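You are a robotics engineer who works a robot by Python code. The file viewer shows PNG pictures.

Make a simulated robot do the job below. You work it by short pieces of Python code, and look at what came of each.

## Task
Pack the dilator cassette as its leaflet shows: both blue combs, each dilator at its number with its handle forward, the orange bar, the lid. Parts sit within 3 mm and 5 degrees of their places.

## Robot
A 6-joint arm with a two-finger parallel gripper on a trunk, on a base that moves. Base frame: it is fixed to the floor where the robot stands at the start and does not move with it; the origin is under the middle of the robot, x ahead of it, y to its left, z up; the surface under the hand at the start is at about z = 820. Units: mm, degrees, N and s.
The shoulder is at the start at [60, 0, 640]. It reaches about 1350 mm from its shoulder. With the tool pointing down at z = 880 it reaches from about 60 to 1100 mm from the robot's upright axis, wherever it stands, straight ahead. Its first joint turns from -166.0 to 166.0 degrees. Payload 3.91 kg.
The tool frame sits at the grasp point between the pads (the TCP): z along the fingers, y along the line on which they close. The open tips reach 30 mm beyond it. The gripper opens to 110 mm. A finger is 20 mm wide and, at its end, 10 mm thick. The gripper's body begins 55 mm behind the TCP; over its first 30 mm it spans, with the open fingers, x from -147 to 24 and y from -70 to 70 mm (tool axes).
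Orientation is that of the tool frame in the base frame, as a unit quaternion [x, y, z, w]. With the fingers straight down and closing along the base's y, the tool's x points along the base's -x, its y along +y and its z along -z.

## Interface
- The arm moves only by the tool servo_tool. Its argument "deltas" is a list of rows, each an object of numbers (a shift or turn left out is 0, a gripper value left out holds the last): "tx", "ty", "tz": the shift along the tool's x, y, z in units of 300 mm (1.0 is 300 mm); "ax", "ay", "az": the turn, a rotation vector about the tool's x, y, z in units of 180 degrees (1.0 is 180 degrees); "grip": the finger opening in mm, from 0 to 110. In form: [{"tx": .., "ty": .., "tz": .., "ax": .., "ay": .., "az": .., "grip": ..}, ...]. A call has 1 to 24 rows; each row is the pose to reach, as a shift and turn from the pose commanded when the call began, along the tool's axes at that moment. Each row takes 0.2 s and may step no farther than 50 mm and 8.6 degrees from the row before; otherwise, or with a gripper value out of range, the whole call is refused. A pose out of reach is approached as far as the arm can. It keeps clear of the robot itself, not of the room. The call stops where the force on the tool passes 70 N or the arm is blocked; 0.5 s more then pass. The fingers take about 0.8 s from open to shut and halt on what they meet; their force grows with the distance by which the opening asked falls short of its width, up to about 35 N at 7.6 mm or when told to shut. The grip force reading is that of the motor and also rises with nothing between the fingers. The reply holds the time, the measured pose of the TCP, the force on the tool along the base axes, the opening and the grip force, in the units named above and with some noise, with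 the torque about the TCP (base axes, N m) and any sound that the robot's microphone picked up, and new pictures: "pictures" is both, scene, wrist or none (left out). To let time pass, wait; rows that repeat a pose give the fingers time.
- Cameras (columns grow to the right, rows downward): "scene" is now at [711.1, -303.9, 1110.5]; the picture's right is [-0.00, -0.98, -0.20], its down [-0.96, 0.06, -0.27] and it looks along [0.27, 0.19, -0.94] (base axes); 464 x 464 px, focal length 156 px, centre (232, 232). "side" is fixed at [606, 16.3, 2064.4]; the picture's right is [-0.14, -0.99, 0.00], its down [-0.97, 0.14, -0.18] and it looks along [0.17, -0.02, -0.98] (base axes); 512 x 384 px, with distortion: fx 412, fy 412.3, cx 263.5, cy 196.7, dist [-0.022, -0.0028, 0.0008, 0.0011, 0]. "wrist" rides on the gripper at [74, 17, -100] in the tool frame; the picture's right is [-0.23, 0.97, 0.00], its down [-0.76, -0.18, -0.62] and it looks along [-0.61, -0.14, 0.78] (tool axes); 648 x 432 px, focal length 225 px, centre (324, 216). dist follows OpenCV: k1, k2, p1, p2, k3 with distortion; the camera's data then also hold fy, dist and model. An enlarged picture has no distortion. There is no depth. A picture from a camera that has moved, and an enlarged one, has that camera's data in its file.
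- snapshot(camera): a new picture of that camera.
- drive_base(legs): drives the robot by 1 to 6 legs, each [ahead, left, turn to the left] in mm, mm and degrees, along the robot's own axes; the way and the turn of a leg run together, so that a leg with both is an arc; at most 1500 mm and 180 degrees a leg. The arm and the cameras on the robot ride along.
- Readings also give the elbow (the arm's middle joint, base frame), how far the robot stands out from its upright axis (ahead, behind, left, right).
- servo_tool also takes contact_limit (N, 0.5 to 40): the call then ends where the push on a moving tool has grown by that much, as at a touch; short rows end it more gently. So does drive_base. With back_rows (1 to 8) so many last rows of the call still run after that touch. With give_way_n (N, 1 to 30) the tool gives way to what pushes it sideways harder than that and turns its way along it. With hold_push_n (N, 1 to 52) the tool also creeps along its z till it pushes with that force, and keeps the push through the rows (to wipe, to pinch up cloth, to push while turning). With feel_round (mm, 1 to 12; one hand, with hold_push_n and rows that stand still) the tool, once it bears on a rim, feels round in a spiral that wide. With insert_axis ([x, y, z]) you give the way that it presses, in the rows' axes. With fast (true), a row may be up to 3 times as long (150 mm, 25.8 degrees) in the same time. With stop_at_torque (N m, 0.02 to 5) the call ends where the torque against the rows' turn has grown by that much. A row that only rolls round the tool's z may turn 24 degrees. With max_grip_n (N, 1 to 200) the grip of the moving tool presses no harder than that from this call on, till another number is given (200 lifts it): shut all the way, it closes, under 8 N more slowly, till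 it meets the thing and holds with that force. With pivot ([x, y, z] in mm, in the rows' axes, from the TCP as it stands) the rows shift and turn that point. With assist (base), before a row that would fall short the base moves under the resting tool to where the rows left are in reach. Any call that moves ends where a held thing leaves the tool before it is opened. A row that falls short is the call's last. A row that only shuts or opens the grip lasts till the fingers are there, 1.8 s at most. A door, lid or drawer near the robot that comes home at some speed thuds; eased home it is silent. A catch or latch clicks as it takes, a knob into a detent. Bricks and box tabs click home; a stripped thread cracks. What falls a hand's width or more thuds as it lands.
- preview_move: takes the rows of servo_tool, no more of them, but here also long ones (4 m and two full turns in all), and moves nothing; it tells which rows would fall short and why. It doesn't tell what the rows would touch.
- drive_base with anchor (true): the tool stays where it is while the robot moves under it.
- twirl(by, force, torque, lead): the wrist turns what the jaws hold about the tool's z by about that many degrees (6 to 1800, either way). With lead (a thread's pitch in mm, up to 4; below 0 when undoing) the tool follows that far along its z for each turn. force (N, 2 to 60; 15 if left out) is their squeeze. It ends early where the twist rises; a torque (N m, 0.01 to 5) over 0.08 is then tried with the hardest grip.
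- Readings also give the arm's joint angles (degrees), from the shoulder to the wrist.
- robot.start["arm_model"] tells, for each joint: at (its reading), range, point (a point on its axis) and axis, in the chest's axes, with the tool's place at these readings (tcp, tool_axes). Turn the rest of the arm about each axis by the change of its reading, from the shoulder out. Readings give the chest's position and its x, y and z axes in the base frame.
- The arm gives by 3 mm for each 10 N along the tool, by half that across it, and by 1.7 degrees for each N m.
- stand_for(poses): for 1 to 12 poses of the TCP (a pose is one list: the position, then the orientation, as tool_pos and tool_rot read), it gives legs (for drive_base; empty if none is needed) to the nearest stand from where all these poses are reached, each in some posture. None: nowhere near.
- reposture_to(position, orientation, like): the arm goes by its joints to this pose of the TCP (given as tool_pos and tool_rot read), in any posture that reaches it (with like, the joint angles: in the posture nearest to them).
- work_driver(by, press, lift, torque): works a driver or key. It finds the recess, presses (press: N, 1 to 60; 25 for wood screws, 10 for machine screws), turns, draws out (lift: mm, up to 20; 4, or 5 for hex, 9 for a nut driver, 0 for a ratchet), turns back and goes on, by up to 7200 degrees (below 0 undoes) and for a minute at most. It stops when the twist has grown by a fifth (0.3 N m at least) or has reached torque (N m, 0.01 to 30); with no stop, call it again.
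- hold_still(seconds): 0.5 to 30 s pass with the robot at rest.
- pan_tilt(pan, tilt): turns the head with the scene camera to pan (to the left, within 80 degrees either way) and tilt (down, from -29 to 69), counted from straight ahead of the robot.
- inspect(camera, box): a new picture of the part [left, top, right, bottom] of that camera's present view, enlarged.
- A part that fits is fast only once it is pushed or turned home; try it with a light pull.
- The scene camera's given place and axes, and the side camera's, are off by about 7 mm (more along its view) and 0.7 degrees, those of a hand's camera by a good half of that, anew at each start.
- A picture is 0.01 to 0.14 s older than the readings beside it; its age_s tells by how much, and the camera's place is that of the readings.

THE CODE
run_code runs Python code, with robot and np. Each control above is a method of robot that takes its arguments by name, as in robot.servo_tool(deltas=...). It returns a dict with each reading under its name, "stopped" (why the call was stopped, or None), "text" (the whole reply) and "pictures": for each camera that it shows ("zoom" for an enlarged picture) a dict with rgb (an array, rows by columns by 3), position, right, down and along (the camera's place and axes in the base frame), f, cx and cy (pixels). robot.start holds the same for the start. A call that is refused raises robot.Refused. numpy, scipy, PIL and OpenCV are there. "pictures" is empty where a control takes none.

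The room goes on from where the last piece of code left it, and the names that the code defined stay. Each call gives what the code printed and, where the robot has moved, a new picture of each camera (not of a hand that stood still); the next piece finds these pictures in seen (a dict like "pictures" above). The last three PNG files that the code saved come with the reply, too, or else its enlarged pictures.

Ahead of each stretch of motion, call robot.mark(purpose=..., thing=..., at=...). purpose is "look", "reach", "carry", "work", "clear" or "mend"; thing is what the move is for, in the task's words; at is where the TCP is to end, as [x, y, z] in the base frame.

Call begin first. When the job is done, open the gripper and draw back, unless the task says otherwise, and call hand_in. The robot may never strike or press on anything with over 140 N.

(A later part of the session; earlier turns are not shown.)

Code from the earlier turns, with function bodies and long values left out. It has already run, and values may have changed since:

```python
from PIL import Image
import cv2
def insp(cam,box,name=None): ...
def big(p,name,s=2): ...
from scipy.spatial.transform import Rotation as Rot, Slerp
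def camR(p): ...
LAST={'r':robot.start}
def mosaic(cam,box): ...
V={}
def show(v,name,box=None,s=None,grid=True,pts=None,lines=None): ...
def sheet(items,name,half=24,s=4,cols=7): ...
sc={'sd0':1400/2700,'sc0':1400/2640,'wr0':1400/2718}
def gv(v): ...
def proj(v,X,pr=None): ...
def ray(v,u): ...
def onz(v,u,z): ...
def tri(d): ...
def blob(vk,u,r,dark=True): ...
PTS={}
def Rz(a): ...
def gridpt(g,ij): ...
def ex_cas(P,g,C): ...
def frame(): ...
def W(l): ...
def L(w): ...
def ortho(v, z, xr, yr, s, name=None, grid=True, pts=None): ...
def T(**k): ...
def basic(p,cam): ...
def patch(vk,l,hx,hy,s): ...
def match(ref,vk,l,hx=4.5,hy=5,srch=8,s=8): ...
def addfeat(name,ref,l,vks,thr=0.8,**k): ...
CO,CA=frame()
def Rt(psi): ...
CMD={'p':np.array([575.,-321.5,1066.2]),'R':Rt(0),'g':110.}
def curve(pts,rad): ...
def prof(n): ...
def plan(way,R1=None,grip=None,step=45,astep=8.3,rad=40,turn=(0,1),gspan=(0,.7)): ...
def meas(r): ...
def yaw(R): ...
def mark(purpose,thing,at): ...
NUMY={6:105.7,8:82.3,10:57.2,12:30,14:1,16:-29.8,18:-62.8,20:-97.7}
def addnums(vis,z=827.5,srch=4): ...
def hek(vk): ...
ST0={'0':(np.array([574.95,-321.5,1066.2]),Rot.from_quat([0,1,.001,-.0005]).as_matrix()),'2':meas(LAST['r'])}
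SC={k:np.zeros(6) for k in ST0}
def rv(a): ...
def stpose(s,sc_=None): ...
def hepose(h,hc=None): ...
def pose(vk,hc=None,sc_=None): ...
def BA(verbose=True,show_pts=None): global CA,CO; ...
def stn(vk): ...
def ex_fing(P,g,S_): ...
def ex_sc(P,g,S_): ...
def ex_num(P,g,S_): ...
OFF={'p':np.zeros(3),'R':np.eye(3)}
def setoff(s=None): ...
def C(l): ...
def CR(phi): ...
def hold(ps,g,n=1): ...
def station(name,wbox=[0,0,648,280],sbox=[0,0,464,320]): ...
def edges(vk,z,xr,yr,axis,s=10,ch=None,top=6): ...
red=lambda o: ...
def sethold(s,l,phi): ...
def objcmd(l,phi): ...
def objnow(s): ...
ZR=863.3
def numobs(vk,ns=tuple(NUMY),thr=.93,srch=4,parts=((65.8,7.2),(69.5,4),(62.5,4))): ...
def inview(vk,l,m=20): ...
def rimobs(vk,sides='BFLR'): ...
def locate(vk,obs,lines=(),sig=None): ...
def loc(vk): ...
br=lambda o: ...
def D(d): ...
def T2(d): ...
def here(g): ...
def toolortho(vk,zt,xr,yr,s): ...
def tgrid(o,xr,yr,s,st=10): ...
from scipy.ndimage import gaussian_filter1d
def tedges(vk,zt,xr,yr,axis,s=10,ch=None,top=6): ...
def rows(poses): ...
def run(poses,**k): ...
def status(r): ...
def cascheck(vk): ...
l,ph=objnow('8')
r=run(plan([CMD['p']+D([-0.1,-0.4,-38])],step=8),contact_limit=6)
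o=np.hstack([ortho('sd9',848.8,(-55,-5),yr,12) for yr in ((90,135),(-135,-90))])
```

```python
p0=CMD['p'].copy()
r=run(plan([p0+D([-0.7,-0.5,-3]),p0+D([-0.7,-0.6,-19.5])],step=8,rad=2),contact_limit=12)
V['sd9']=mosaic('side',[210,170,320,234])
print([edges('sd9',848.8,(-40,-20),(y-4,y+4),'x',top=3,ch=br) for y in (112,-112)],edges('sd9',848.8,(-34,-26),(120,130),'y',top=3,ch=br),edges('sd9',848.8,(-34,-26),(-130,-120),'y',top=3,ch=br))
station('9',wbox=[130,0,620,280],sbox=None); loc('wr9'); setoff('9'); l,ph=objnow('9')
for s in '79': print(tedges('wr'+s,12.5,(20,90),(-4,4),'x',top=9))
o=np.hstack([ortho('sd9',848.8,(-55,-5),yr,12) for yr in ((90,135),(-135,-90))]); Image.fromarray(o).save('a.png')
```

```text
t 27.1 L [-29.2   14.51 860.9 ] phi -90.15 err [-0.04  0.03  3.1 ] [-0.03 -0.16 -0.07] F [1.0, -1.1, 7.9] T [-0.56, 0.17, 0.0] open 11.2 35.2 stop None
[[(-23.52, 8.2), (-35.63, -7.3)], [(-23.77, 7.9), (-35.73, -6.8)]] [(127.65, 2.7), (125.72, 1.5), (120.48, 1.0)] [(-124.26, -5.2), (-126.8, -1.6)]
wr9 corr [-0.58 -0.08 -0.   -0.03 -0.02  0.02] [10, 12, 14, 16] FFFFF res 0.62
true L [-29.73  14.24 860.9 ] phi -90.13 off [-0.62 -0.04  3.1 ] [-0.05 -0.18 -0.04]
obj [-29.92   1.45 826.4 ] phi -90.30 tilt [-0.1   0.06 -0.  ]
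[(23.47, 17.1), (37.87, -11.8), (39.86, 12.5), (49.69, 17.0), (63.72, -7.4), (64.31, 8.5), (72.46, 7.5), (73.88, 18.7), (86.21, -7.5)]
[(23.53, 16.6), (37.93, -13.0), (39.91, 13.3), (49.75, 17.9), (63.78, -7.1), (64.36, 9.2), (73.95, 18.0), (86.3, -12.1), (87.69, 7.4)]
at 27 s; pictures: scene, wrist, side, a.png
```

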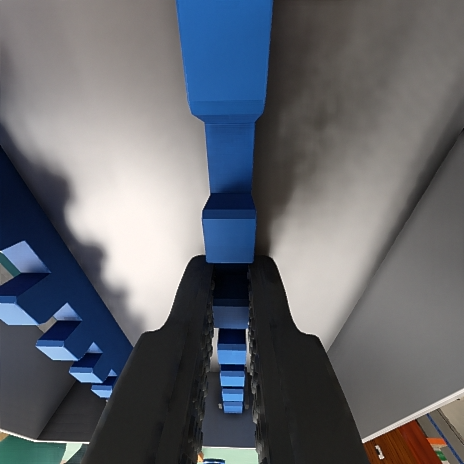

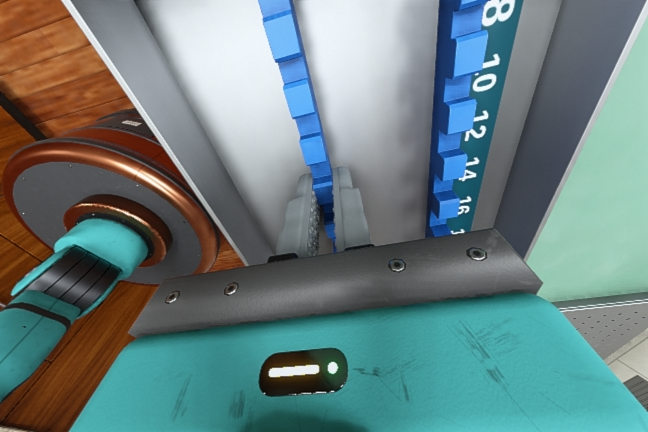

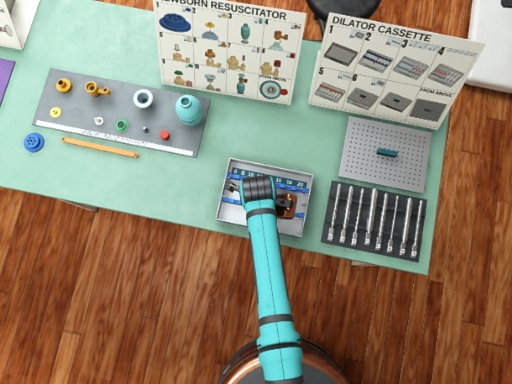

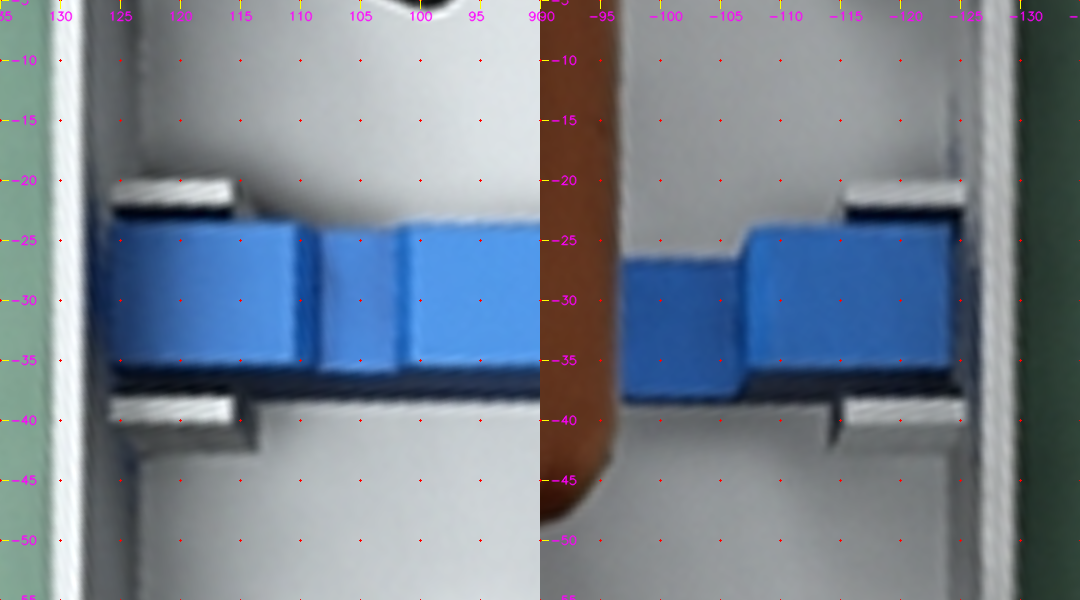

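```python
def planeview(vk,o,eu,ev,ur,vr,s,st=10):
    us=ur[0]+(np.arange(int((ur[1]-ur[0])*s))+.5)/s; vs=vr[0]+(np.arange(int((vr[1]-vr[0])*s))+.5)/s
    Vv,U=np.meshgrid(vs,us,indexing='ij'); u=proj(vk,o+U[...,None]*eu+Vv[...,None]*ev).astype(np.float32)-.5
    im=cv2.remap(V[vk]['rgb'],u[...,0],u[...,1],cv2.INTER_CUBIC); return tgrid(im,ur,vr,s,st) if st else im
tp,tR=stpose('2')
a=planeview('sc2',tp+tR@[-10,0,0],tR[:,1],tR[:,2],(-45,45),(-35,35),8,5)
b=planeview('wr2',tp+tR@[10,0,0],tR[:,1],tR[:,2],(-45,45),(-35,35),8,5)
Image.fromarray(np.hstack([a,b])).save('a.png')
ims=[planeview(vk,W([40,0,850]),D([0,-1,0]),np.array([0,0,-1.]),(-128,128),(-5,25),5.5) for vk in ('wr9','wr7','sc7')]
Image.fromarray(np.vstack(ims)).save('b.png')
RACK={}
for n in NUMY:
    l=L(PTS['lab%d'%n]); zc=l[2]-2.3
    RACK[n]=dict(y=l[1],z=zc)
ims=[ortho('sc0',RACK[n]['z'],(-92,103),(RACK[n]['y']-16,RACK[n]['y']+16.001),5.5) for n in (12,16,8,20,14,6,18,10)]
Image.fromarray(np.hstack(ims)).save('c.png')
```

```text
at 27 s; pictures: a.png, b.png, c.png
```

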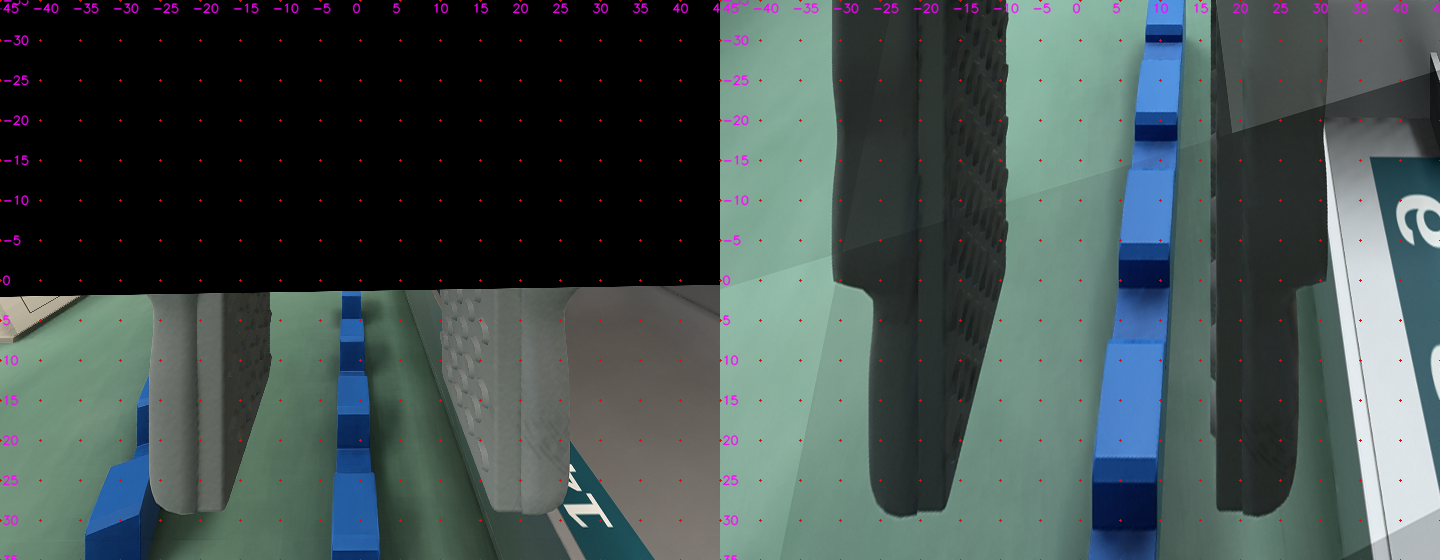

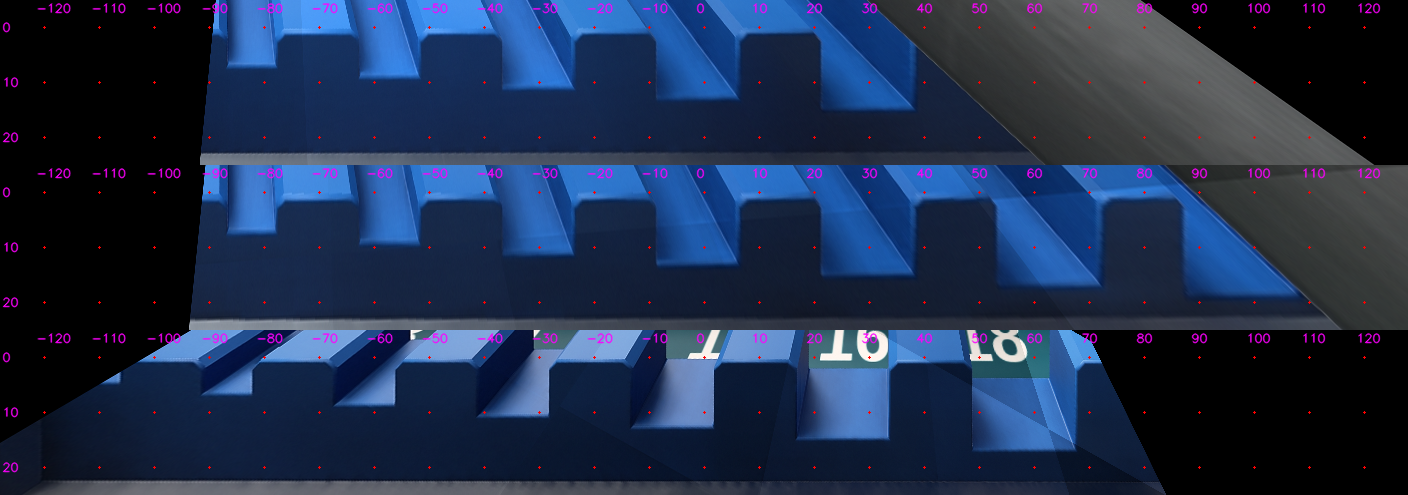

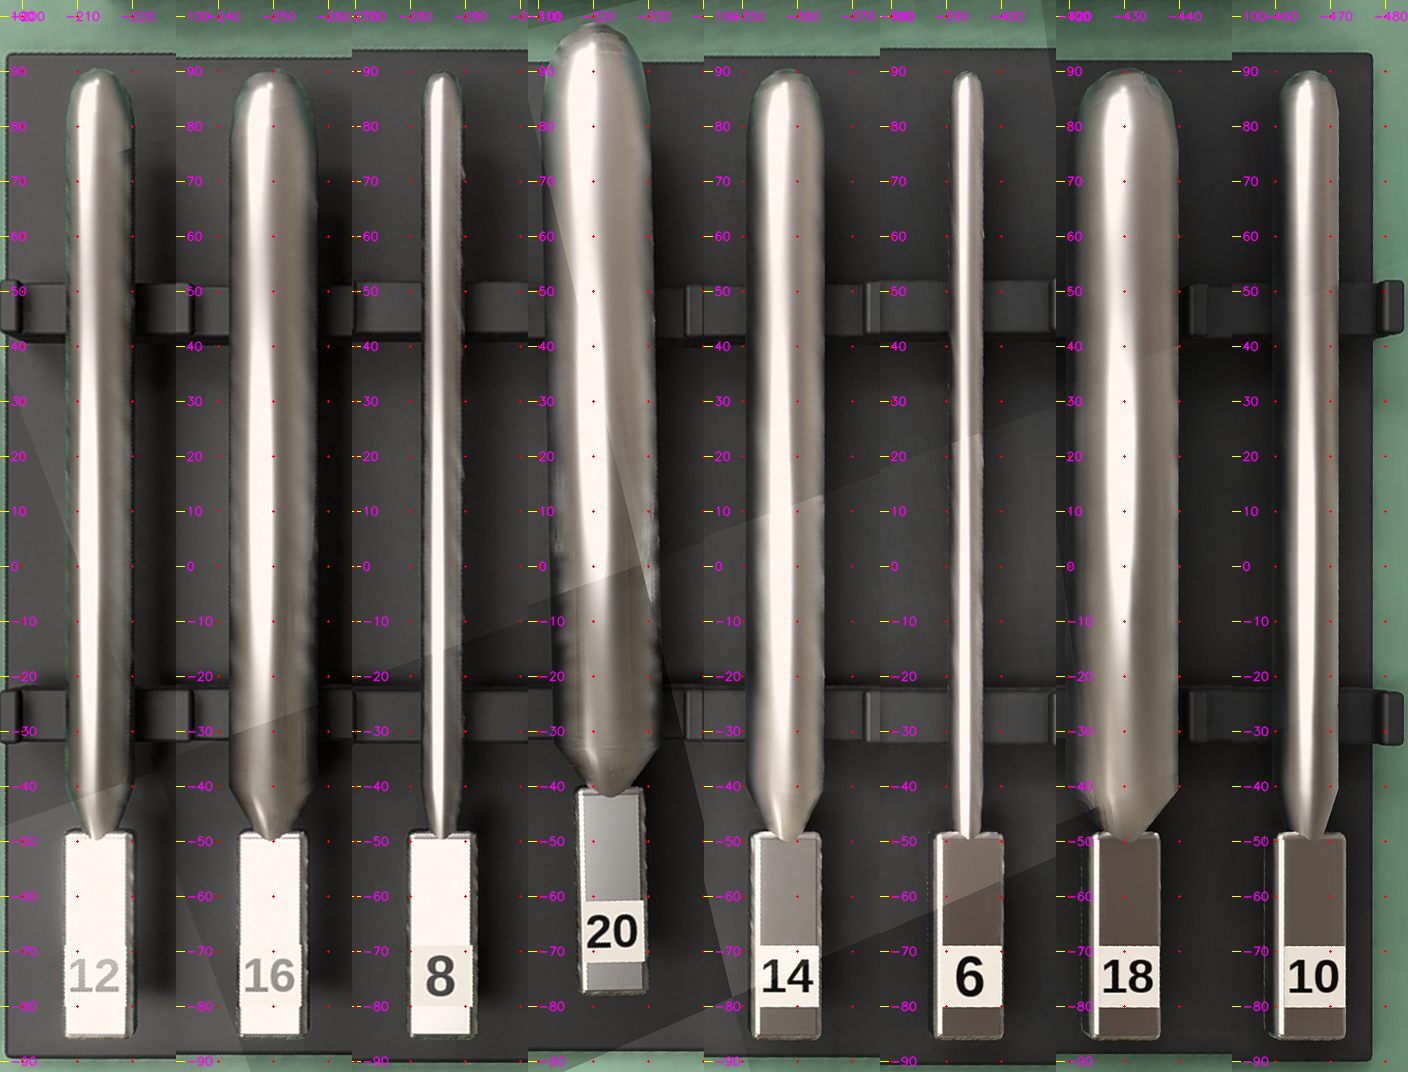

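```python
for n,y in {12:-214.0,16:-250.0,8:-286.0,20:-321.9,14:-358.1,6:-394.0,18:-430.3,10:-466.4}.items():
    RACK[n].update(y=y,x=10.2 if n==20 else 2.2,phi=1.3 if n==20 else 0.,z=835+n/2)
NOTCH={6:105.4,8:82.4,10:57.4,12:30.4,14:1.4,16:-29.5,18:-62.5,20:-97.5}
GX={6:-11,8:2,10:6,12:8,14:8,16:8,18:9,20:27}
INRACK=set(NUMY)
def grasp_l(n,dz=0):
    k=RACK[n]; return np.array([k['x']+GX[n],k['y']+GX[n]*np.radians(k['phi']),k['z']+23+dz])
def labobs(vk,ns=None,thr=.85):
    o=[]
    for n in (INRACK if ns is None else ns):
        l=L(PTS['lab%d'%n])
        if not inview(vk,l,40): continue
        u,m,d=match('sc0',vk,l,srch=5)
        if m>thr: o.append((PTS['lab%d'%n],u,n))
    return o
mark('clear','second blue comb',W([-30,14,925]))
r=run(here(26))
OFF['p']=meas(r)[0]-CMD['p']; OFF['R']=meas(r)[1]@CMD['R'].T
g=C(grasp_l(16,32))
mark('reach','dilator 16',W(grasp_l(16)))
r=run(plan([CMD['p']+[0,0,66],g+[0,0,29],g],CR(0),step=40,rad=30,turn=(.1,.92)))
station('10',wbox=[130,0,648,210],sbox=None); locate('wr10',labobs('wr10')); setoff('10')
V['sd10']=mosaic('side',[210,150,320,240]); cascheck('sd10')
_=ortho('sd10',849,(-100,100),(-135,135),5,'a.png')
o=np.hstack([ortho(v,843,(-92,40),(-275,-225),8) for v in ('sc0','wr10')]); Image.fromarray(o).save('b.png')
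```

```text
t 29.0 L [-28.26  15.16 859.3 ] phi -90.25 err [1.06 0.33 1.5 ] [ 0.16 -0.03 -0.16] F [0.3, -0.1, -1.1] T [-0.01, -0.04, 0.01] open 26.2 0.0 stop None
    ['mean force: [-0.36, -0.82, 0.9]']
t 33.4 L [   9.45 -248.94  897.7 ] phi 0.09 err [0.71 1.58 1.2 ] [ 0.16 -0.03 -0.07] F [-0.1, 0.1, 0.6] T [-0.03, 0.02, -0.01] open 26.2 0.1 stop None
wr10 corr [-0.21 -0.3  -0.01  0.    0.    0.03] [8, 20]  res 0.12
true L [   9.36 -249.29  897.69] phi 0.12 off [0.5  1.29 1.19] [ 0.16 -0.02 -0.04]
nums [(6, [0.03, 0.37]), (8, [0.04, 0.36]), (10, [0.02, 0.39]), (12, [0.03, 0.44]), (14, [-0.02, 0.37]), (16, [0.04, 0.4]), (18, [0.04, 0.41]), (20, [0.08, 0.37])]
rim [('B', -100, -0.06), ('B', -80, 0.01), ('B', -60, -0.02), ('B', -40, 0.01), ('B', -20, 0.03), ('B', 0, 0.01), ('B', 20, 0.04), ('B', 40, 0.03), ('B', 60, 0.04), ('B', 80, 0.07), ('B', 100, 0.05), ('F', -80, -0.09), ('F', -60, -0.12), ('F', -40, -0.11), ('F', -20, -0.08), ('F', 0, -0.1), ('F', 20, -0.07), ('F', 40, -0.07), ('F', 60, -0.05), ('F', 80, -0.03), ('F', 100, 0.04), ('L', -80, 0.66), ('L', -60, 0.65), ('L', -40, 0.58), ('L', -20, 0.56), ('L', 0, 0.51), ('L', 20, 0.5), ('L', 40, 0.42), ('L', 60, 0.44), ('L', 80, 0.41), ('R', -80, 0.41), ('R', -60, 0.44), ('R', -40, 0.46), ('R', -20, 0.38), ('R', 0, 0.42), ('R', 20, 0.31), ('R', 40, 0.36), ('R', 60, 0.3), ('R', 80, 0.31)]
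at 33 s; pictures: scene, wrist, side, a.png, b.png
```

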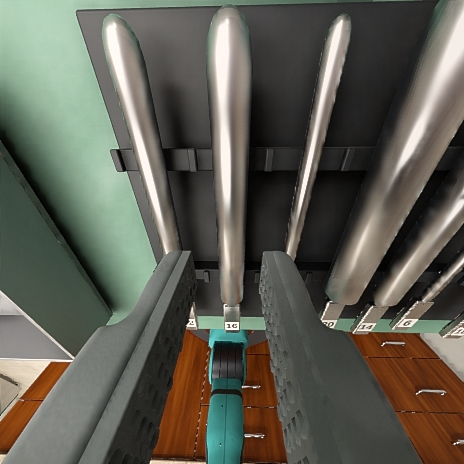

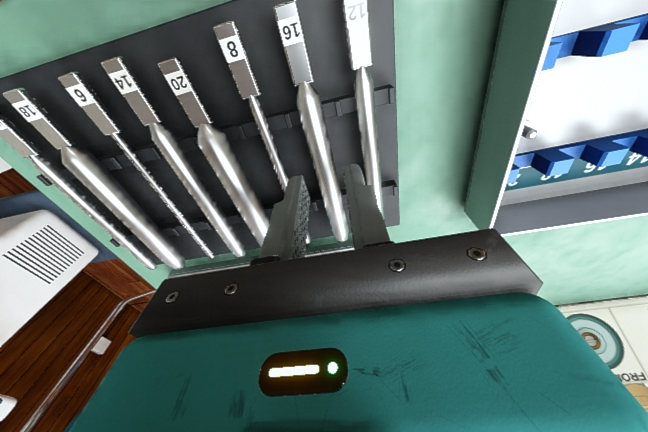

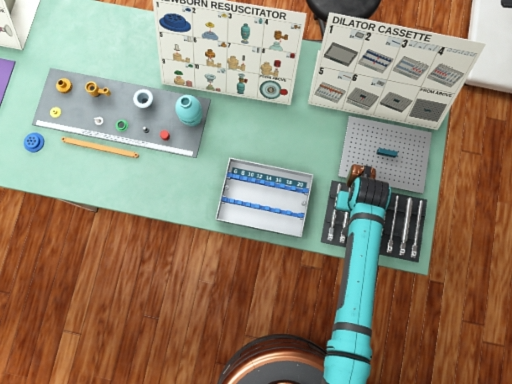

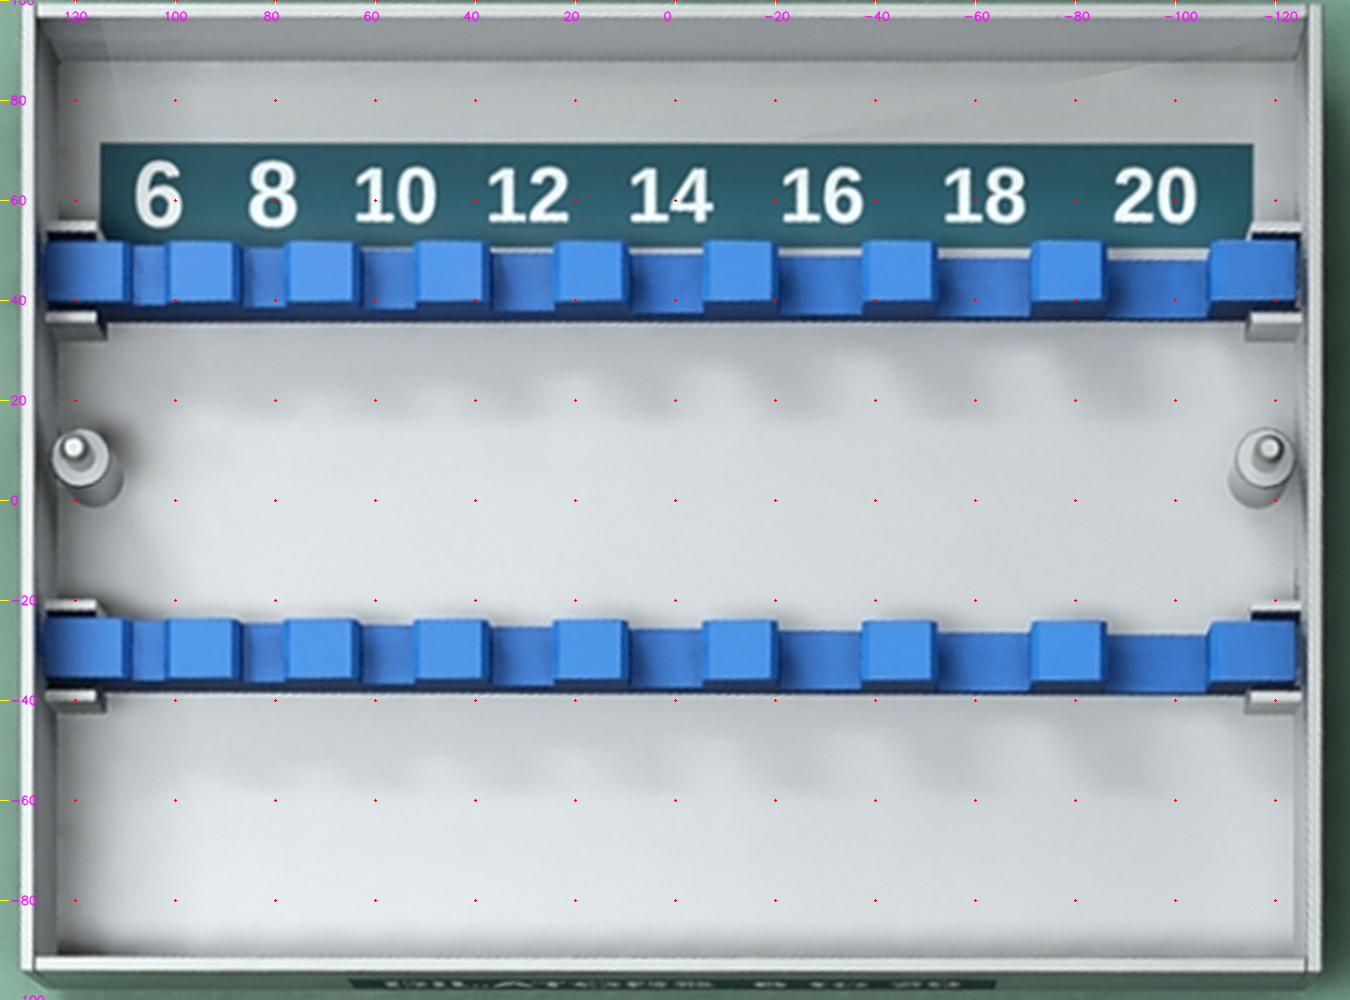

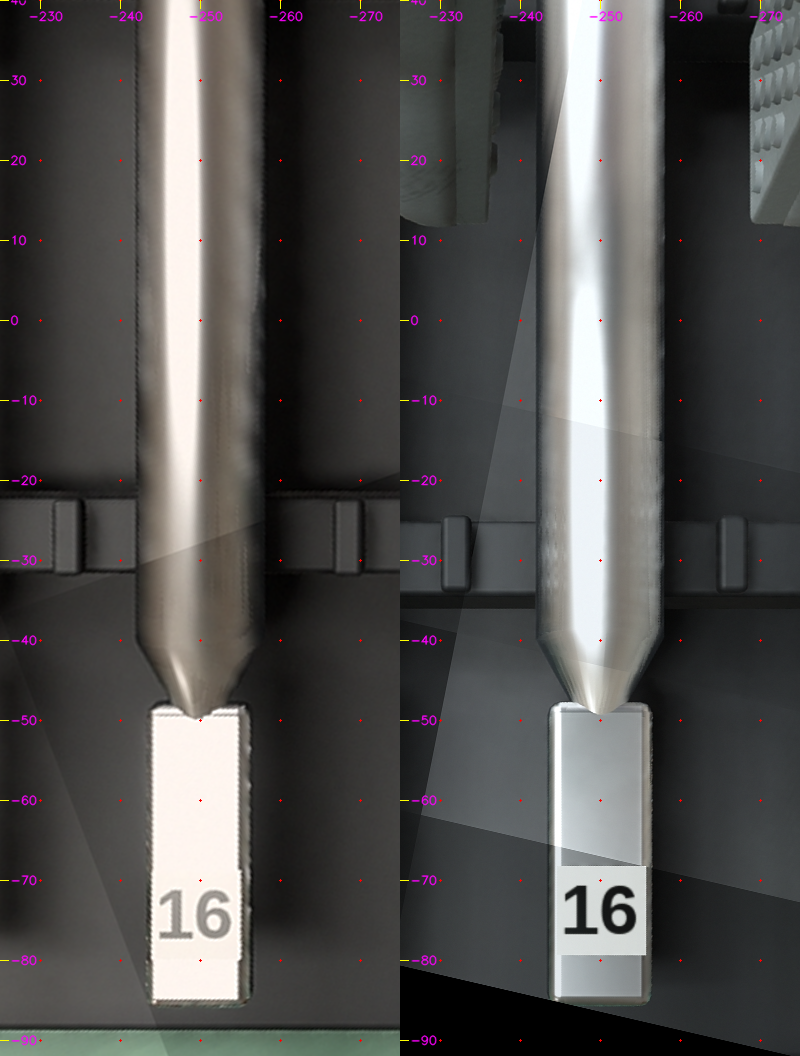

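```python
def dilview(vk,zt,xr=(-15,95),yr=(-16,16),s=12): return tgrid(toolortho(vk,zt,xr,yr,s),xr,yr,s)
def dilmeas(vk,n,zt=23):
    g=GX[n]; xl=g+71.2
    e=tedges(vk,zt-2.3,(g+54,min(g+62,88)),(-10,10),'y',top=6); print(' handle y',e)
    print(' label x',tedges(vk,zt-2.3,(g+44,88),(3,5),'x',top=5))
    print(' shaft y',[tedges(vk,zt,(x-4,x+4),(-n/2-3,n/2+3),'y',top=5) for x in (25,g+38)])
r=run(plan([C(grasp_l(16))],CR(0),step=18))
station('11',wbox=[215,0,425,210],sbox=None); locate('wr11',labobs('wr11')); setoff('11')
zt=stpose('11')[0][2]-843; dilmeas('wr11',16,zt)
Image.fromarray(dilview('wr11',zt)).save('a.png')
```

```text
t 34.6 L [  10.19 -251.33  865.  ] phi 0.09 err [0.05 0.04 0.19] [ 0.16 -0.02  0.05] F [0.2, -0.3, -0.1] T [0.0, 0.04, -0.01] open 26.2 0.0 stop None
wr11 corr [0. 0. 0. 0. 0. 0.] []  res None
true L [  10.19 -251.33  865.  ] phi 0.09 off [0.05 0.04 0.19] [ 0.16 -0.02  0.05]
 handle y [(-6.03, 24.0), (-5.21, -5.5), (-4.83, 4.0), (5.09, 20.9), (5.98, -25.7), (6.93, 5.7)]
 label x [(56.92, 28.9), (77.12, 25.2), (81.04, 15.7), (84.75, -37.0), (85.54, 43.5)]
 shaft y [[(-7.77, 12.5), (-7.18, 9.0), (-6.6, 4.9), (-1.08, 7.6), (3.48, -13.7)], [(-8.01, 7.1), (-7.73, 8.7), (-7.12, 6.2), (-0.08, 15.0), (3.59, -8.1)]]
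at 35 s; pictures: scene, wrist, side, a.png
```

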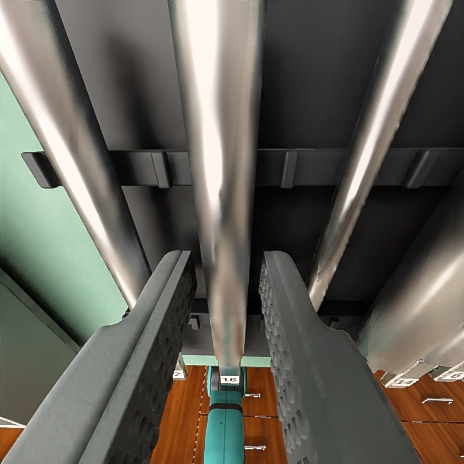

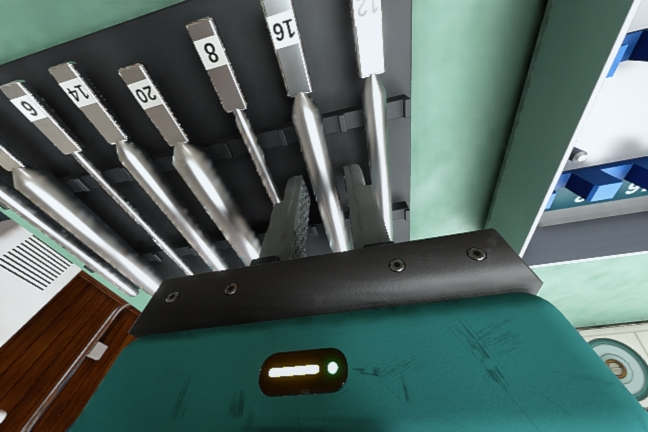

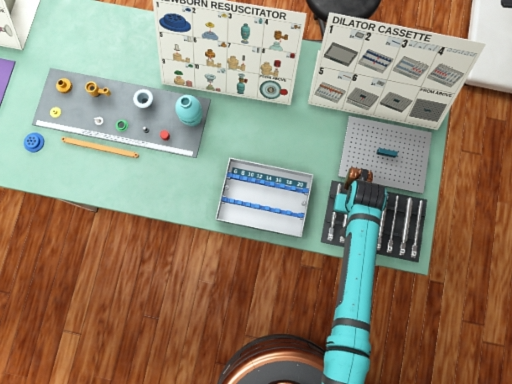

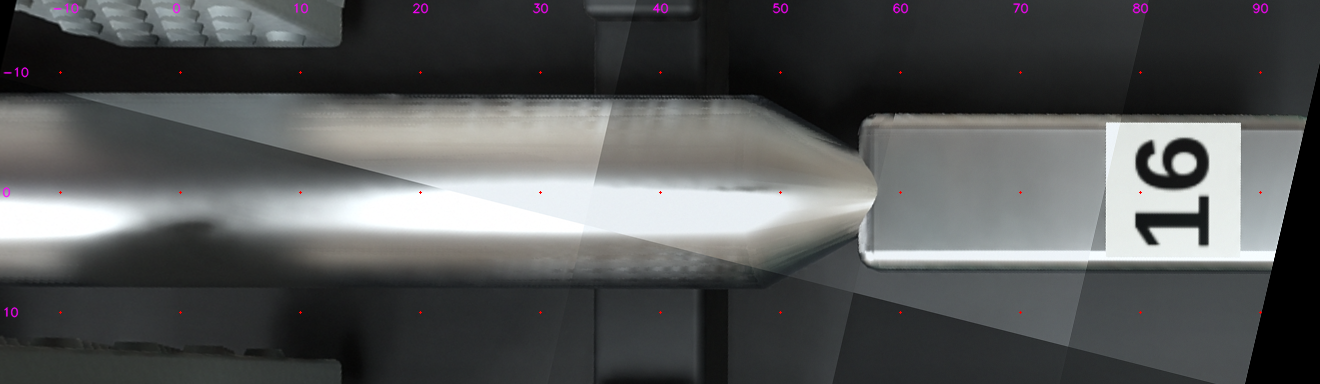

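```python
OFF['p']=np.array([-0.5,1.3,0.8]); OFF['R']=rv([.16,0,0])
r=run(here(0))
def place_l(n,gx,zt,dz=0): return np.array([gx,NOTCH[n],851-n/2+zt+dz])
mark('carry','dilator 16',W(place_l(16,6.6,22.5)))
g=C(place_l(16,6.6,22.5,22))
r=run(plan([[*CMD['p'][:2],922],[*g[:2],922],g],CR(0),step=38,rad=28))
station('12',wbox=[110,0,648,210],sbox=[150,0,310,150]); loc('wr12'); setoff('12'); dilmeas('wr12',16,22)
Image.fromarray(dilview('wr12',22)).save('a.png')
_=ortho('wr12',849,(-45,60),(-110,60),8,'b.png')
```

```text
t 35.1 L [  10.   -251.08  865.1 ] phi 0.09 err [-0.05  0.34  0.29] [-0.01 -0.34  0.05] F [0.3, -0.1, 0.4] T [0.04, 0.03, 0.05] open 15.1 35.3 stop None
    ['mean force: [0.03, -0.05, -0.07]']
t 38.1 L [  8.42 -28.7  885.  ] phi -0.04 err [ 1.48  1.45 -1.7 ] [-0.1  -0.19 -0.04] F [0.1, 0.2, -1.4] T [0.01, 0.02, -0.03] open 15.1 35.3 stop None
wr12 corr [-0.06 -0.16 -0.19 -0.01 -0.02  0.02] [] LLLL res 0.23
true L [  8.42 -28.87 884.81] phi -0.02 off [ 1.43  1.29 -1.89] [-0.12 -0.21 -0.02]
 handle y [(-6.15, -9.5), (-5.26, -4.3), (-4.85, 8.2), (5.13, 28.4), (5.87, -28.2), (6.68, 12.8)]
 label x [(57.95, -12.9), (77.52, 14.0), (81.51, 12.2), (85.14, -27.8), (85.96, 33.5)]
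 shaft y [[(-8.12, -8.1), (-7.12, 4.2), (-0.54, 23.5), (3.32, -12.7), (8.06, 15.1)], [(-8.06, 6.7), (-0.75, 12.9), (3.21, -10.7), (8.16, -18.8), (10.08, 4.4)]]
at 38 s; pictures: scene, wrist, side, a.png, b.png
```

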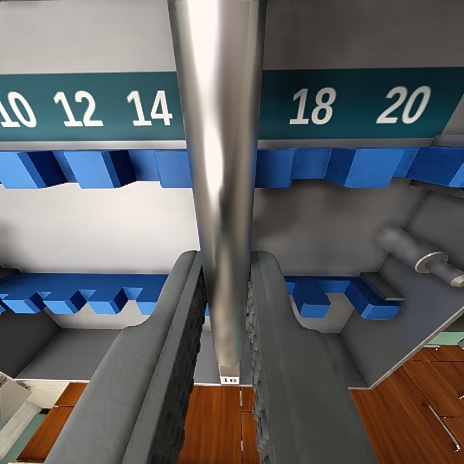

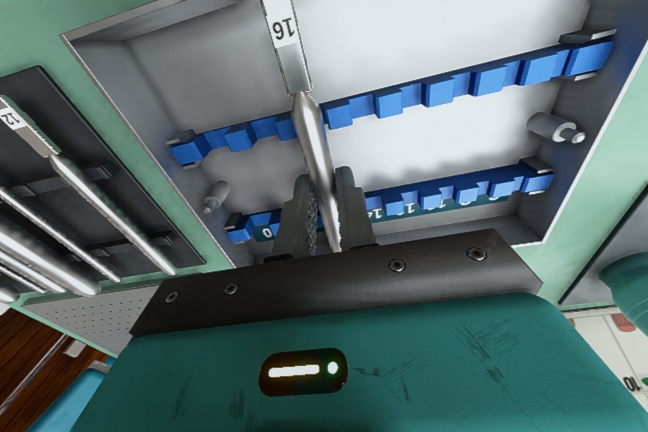

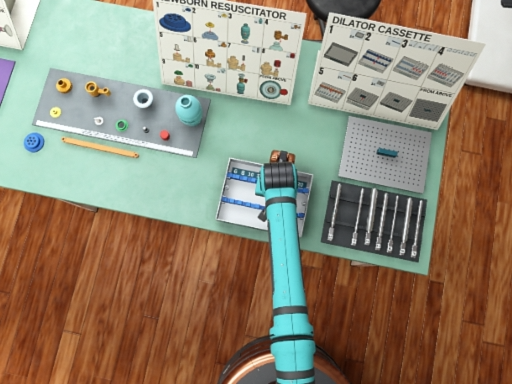

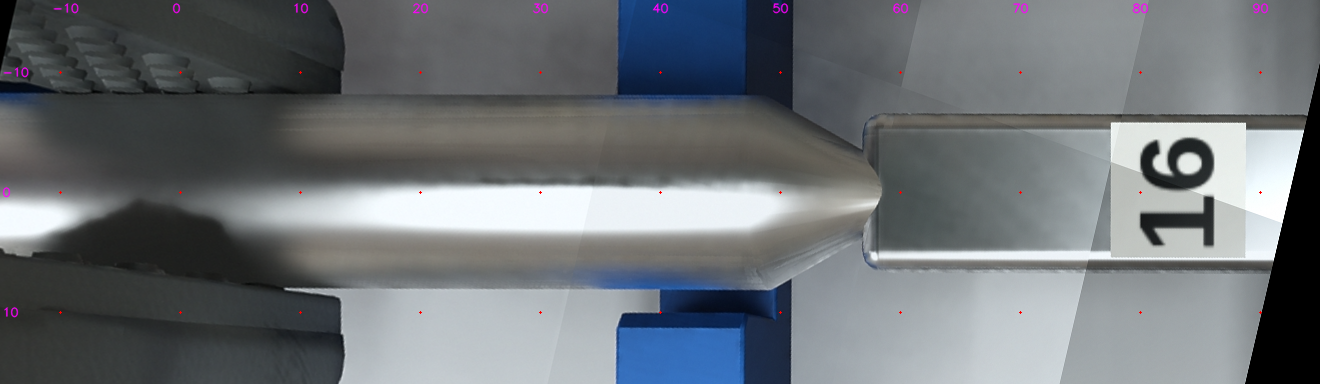

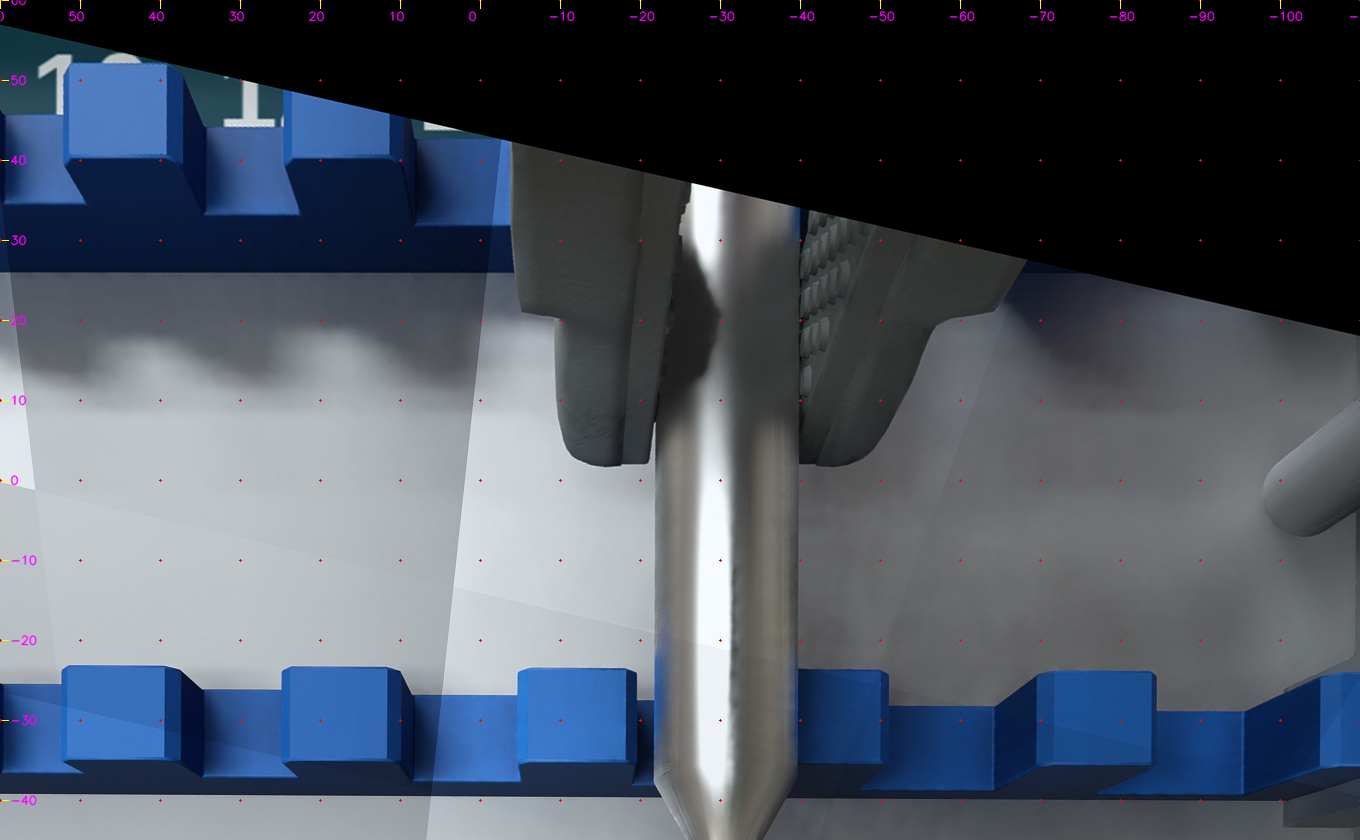

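```python
sat=lambda o:255*(o.max(2)-o.min(2))/(o.max(2)+10)
grn=lambda o:255*(o[...,1]-o[...,0])/(o[...,1]+o[...,0]+10)
def rimobs2(vk,sides='BFLR',w=4):
    o=[]; cam=L(pose(vk)[0])
    for sd_,ax,val,rng in (('B',0,95.6,range(-120,121,15)),('F',0,-95.55,range(-120,121,15)),('L',1,128.4,range(-85,86,10)),('R',1,-128.4,range(-85,86,10))):
        if sd_ not in sides or abs(cam[ax])>abs(val) and cam[ax]*val>0: continue
        oo=[]
        for t in rng:
            l=[val,t,ZR] if ax==0 else [t,val,ZR]
            if not inview(vk,l,45): continue
            xr,yr=((val-w,val+w),(t-3,t+3)) if ax==0 else ((t-3,t+3),(val-w,val+w))
            im=ortho(vk,ZR,xr,yr,10,grid=False).astype(float); pr=grn(im).mean(1-ax); br_=im.mean(2).mean(1-ax)
            if val<0: pr=pr[::-1]; br_=br_[::-1]
            g=-gaussian_filter1d(pr,1.5,order=1); i=int(np.argmax(g[4:-10]))+4
            if g[i]<2 or not 12<pr[max(i-8,0):i-2].mean()<70 or abs(pr[i+5:i+10].mean())>8 or br_[i+5:i+10].mean()<70: continue
            k=i+.5+.5*(g[i-1]-g[i+1])/(g[i-1]-2*g[i]+g[i+1]); c=np.sign(val)*(abs(val)+w-k/10); l=[c,t,ZR] if ax==0 else [t,c,ZR]
            oo.append((proj(vk,W(l)),ax,val,sd_,c))
        if oo:
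            md=np.median([q[4] for q in oo]); o+=[q[:4] for q in oo if abs(q[4]-md)<.6]
    return o
def loc(vk): locate(vk,numobs(vk),rimobs2(vk))
def station(name,wbox=[0,0,648,280],sbox=None):
    p,R=meas(LAST['r']); pc,Rc=CMD['p']+OFF['p'],OFF['R']@CMD['R']
    ST0[name]=ST0['s'+name]=((p+pc)/2,Rot.from_matrix([R,Rc]).mean().as_matrix()); SC[name]=np.zeros(6); SC['s'+name]=np.zeros(6)
    if wbox: V['wr'+name]=mosaic('wrist',wbox); sc['wr'+name]=min(1400/V['wr'+name]['rgb'].shape[1],1100/V['wr'+name]['rgb'].shape[0])
    if sbox: V['sc'+name]=mosaic('scene',sbox); sc['sc'+name]=min(1400/V['sc'+name]['rgb'].shape[1],1100/V['sc'+name]['rgb'].shape[0])
station('12',wbox=[20,0,648,276]); loc('wr12'); setoff('12')
TEETH=[NOTCH[n]-n/2-8 for n in (6,8,10,12,14,16,18)]
def teeth(vk,xs=(-30,46)):
    for x in xs: print(vk,x,[(round(t,1),[round(e[0]-t,1) for e in edges(vk,849,(x-3,x+3),(t-8.5,t+8.5),'y',top=4)]) for t in TEETH])
teeth('wr12'); teeth('sd10')
_=ortho('wr12',849,(-45,60),(-135,135),5.2,'b.png',pts=[(x+a,t+b) for t in TEETH for x in (-29.8,46) for a in (-6,6) for b in (-6.15,6.15)])
```

```text
wr12 corr [-0.7  -0.81  0.72  0.01  0.08  0.2 ] [] BFFFLLLLLLLLLLLLRRRRRRRRRRRRRRRR res 0.32
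true L [  8.03 -29.78 885.62] phi 0.17 off [ 0.76  0.56 -1.08] [-0.1  -0.11  0.17]
wr12 -30 [(94.4, [6.4, -0.6, -5.7, -8.3]), (70.4, [6.5, -5.7, -8.1]), (44.4, [6.5, -5.7, -7.8]), (16.4, [6.6, -5.7, -7.5]), (-13.6, [-3.6, -5.7]), (-45.5, [5.6, 4.9, 4.5, -5.9]), (-79.5, [6.3, -5.9, -6.6])]
wr12 46 [(94.4, [6.8, 6.4, -5.8, -8.3]), (70.4, [6.5, -5.8, -8.1]), (44.4, [8.1, 7.2, -5.8, -7.8]), (16.4, [7.9, 6.5, -5.8, -7.5]), (-13.6, [8.1, 7.0, -6.7, -8.3]), (-45.5, [5.7, 5.5, 5.1, 4.5]), (-79.5, [-6.0, -6.7, -7.6])]
sd10 -30 [(94.4, [6.6, -5.7, -7.3, -8.1]), (70.4, [6.6, -5.7, -7.2, -8.1]), (44.4, [6.7, -5.6, -7.2, -8.1]), (16.4, [6.7, -5.5, -7.1, -7.9]), (-13.6, [6.8, -5.5, -7.0, -7.9]), (-45.5, [8.0, 6.6, -5.6]), (-79.5, [8.1, 6.7, -5.6, -7.1])]
sd10 46 [(94.4, [6.4, -5.8, -7.4, -8.2]), (70.4, [6.5, -5.8, -7.4, -8.2]), (44.4, [6.5, -5.7, -7.3, -8.1]), (16.4, [6.6, -5.7, -7.1, -8.1]), (-13.6, [6.6, -5.7, -7.1, -7.9]), (-45.5, [8.0, 6.6, -4.7, -5.7]), (-79.5, [8.0, 6.5, -5.7, -6.8])]
at 38 s; pictures: b.png
```

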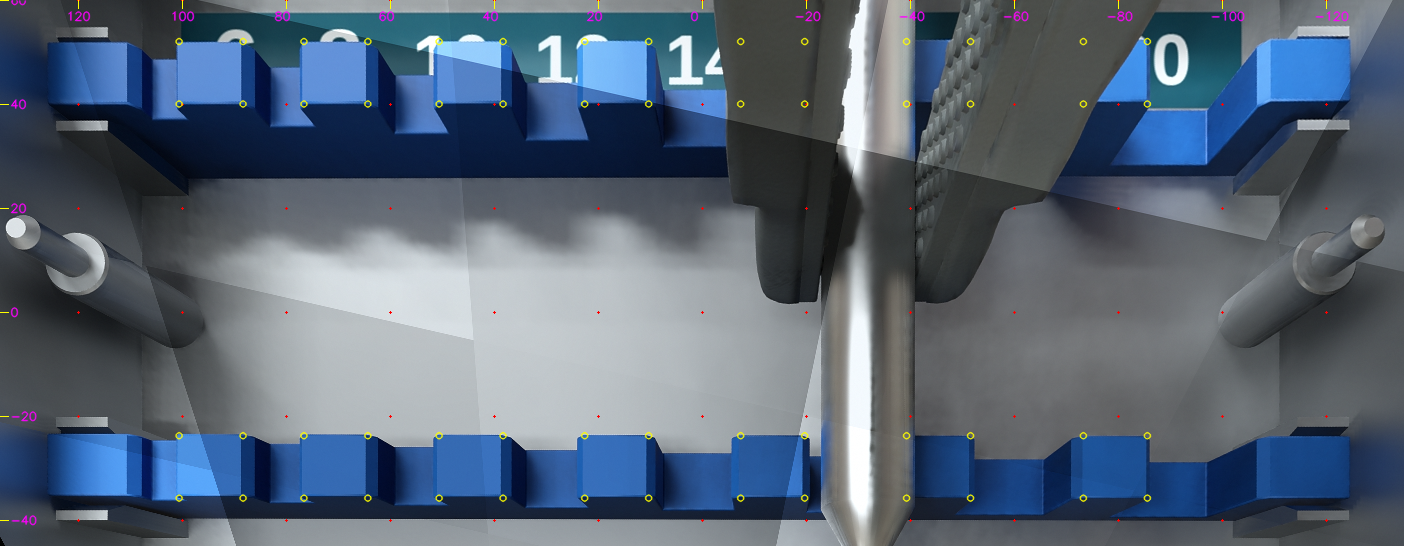

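```python
X3=np.array([[95.6,128.4,ZR],[95.6,-128.4,ZR],[-95.6,-128.4,ZR],[-95.6,128.4,ZR],[-95.6,128.4,819.6],[-95.6,-128.4,819.6],[7.8,118.2,862.5],[7.8,-118.2,862.5]])-[0,0,850]
U2=np.array([[234,251],[720,381],[598,773],[164,646],[167,711],[596,840],[218,448],[641,567]],float)
A=[]
for X,u in zip(X3,U2):
    h=np.r_[X,1]; A+=[np.r_[h,0,0,0,0,-u[0]*X],np.r_[0,0,0,0,h,-u[1]*X]]
Pm=np.r_[np.linalg.lstsq(np.array(A),U2.ravel(),rcond=None)[0],1].reshape(3,4)
pj=lambda X:(lambda q:q[:2]/q[2])(Pm@np.r_[X,1])
print(np.array([pj(X) for X in X3])-U2)
for n,u in {6:(272,310),8:(315,323),10:(360,336),12:(409,351)}.items():
    print(n,u,[pj([x,NOTCH[n]-.6,1-n/2]).round(0) for x in (83,87.7,92)])
```

```text
[[ 0.19 -0.18]
 [-0.46 -0.41]
 [-0.17  0.24]
 [-0.02 -0.66]
 [-0.1   0.3 ]
 [ 0.09 -0.32]
 [-0.07  0.56]
 [ 0.53  0.48]]
6 (272, 310) [array([273., 318.]), array([275., 308.]), array([277., 298.])]
8 (315, 323) [array([315., 331.]), array([317., 321.]), array([319., 311.])]
10 (360, 336) [array([361., 346.]), array([363., 335.]), array([365., 325.])]
12 (409, 351) [array([411., 361.]), array([413., 350.]), array([415., 341.])]
at 38 s; pictures: none, as the robot has not moved
```

```python
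for n in NOTCH: NOTCH[n]+=.35
def lower(n,gx,zt,phi=0.15,over=2,lim=8):
    g=C(place_l(n,gx,zt,-over)); p0=CMD['p']
    return run(plan([[*g[:2],p0[2]-5],g],CR(phi),step=8,rad=3,turn=(0,.25)),contact_limit=lim)
r=lower(16,7.0,22)
station('13',wbox=[20,0,648,276]); loc('wr13'); tp,tR=stpose('13'); print(L(tp),yaw(tR)-CA); dilmeas('wr13',16,22)
_=ortho('wr13',849,(-100,60),(-135,135),5.2,'b.png')
```

```text
t 39.5 L [  7.53 -30.07 864.  ] phi -0.04 err [ 0.94 -0.49 -0.08] [ 0.24 -0.17 -0.02] F [0.7, -0.5, 0.9] T [0.01, -0.03, 0.01] open 15.1 35.4 stop None
wr13 corr [-0.7   0.26  1.61  0.02 -0.07  0.08] [] BFLLLLLLLLRRRRRRRRRRRRR res 0.39
[  6.52 -29.61 865.11] 0.13134296322853345
 handle y [(-6.17, -7.1), (-5.79, 7.3), (-4.87, 8.0), (5.12, 28.3), (5.86, -30.0), (6.67, 15.3)]
 label x [(57.93, -11.9), (80.22, -13.6), (81.46, 13.5), (85.15, -28.7), (85.97, 32.9)]
 shaft y [[(-7.08, 4.5), (-6.52, 3.4), (-0.52, 20.2), (3.33, -12.0), (7.79, 3.1)], [(-0.72, 12.4), (3.23, -10.8), (7.27, 3.2), (7.7, 2.5), (8.16, -9.3)]]
at 39 s; pictures: scene, wrist, side, b.png
```

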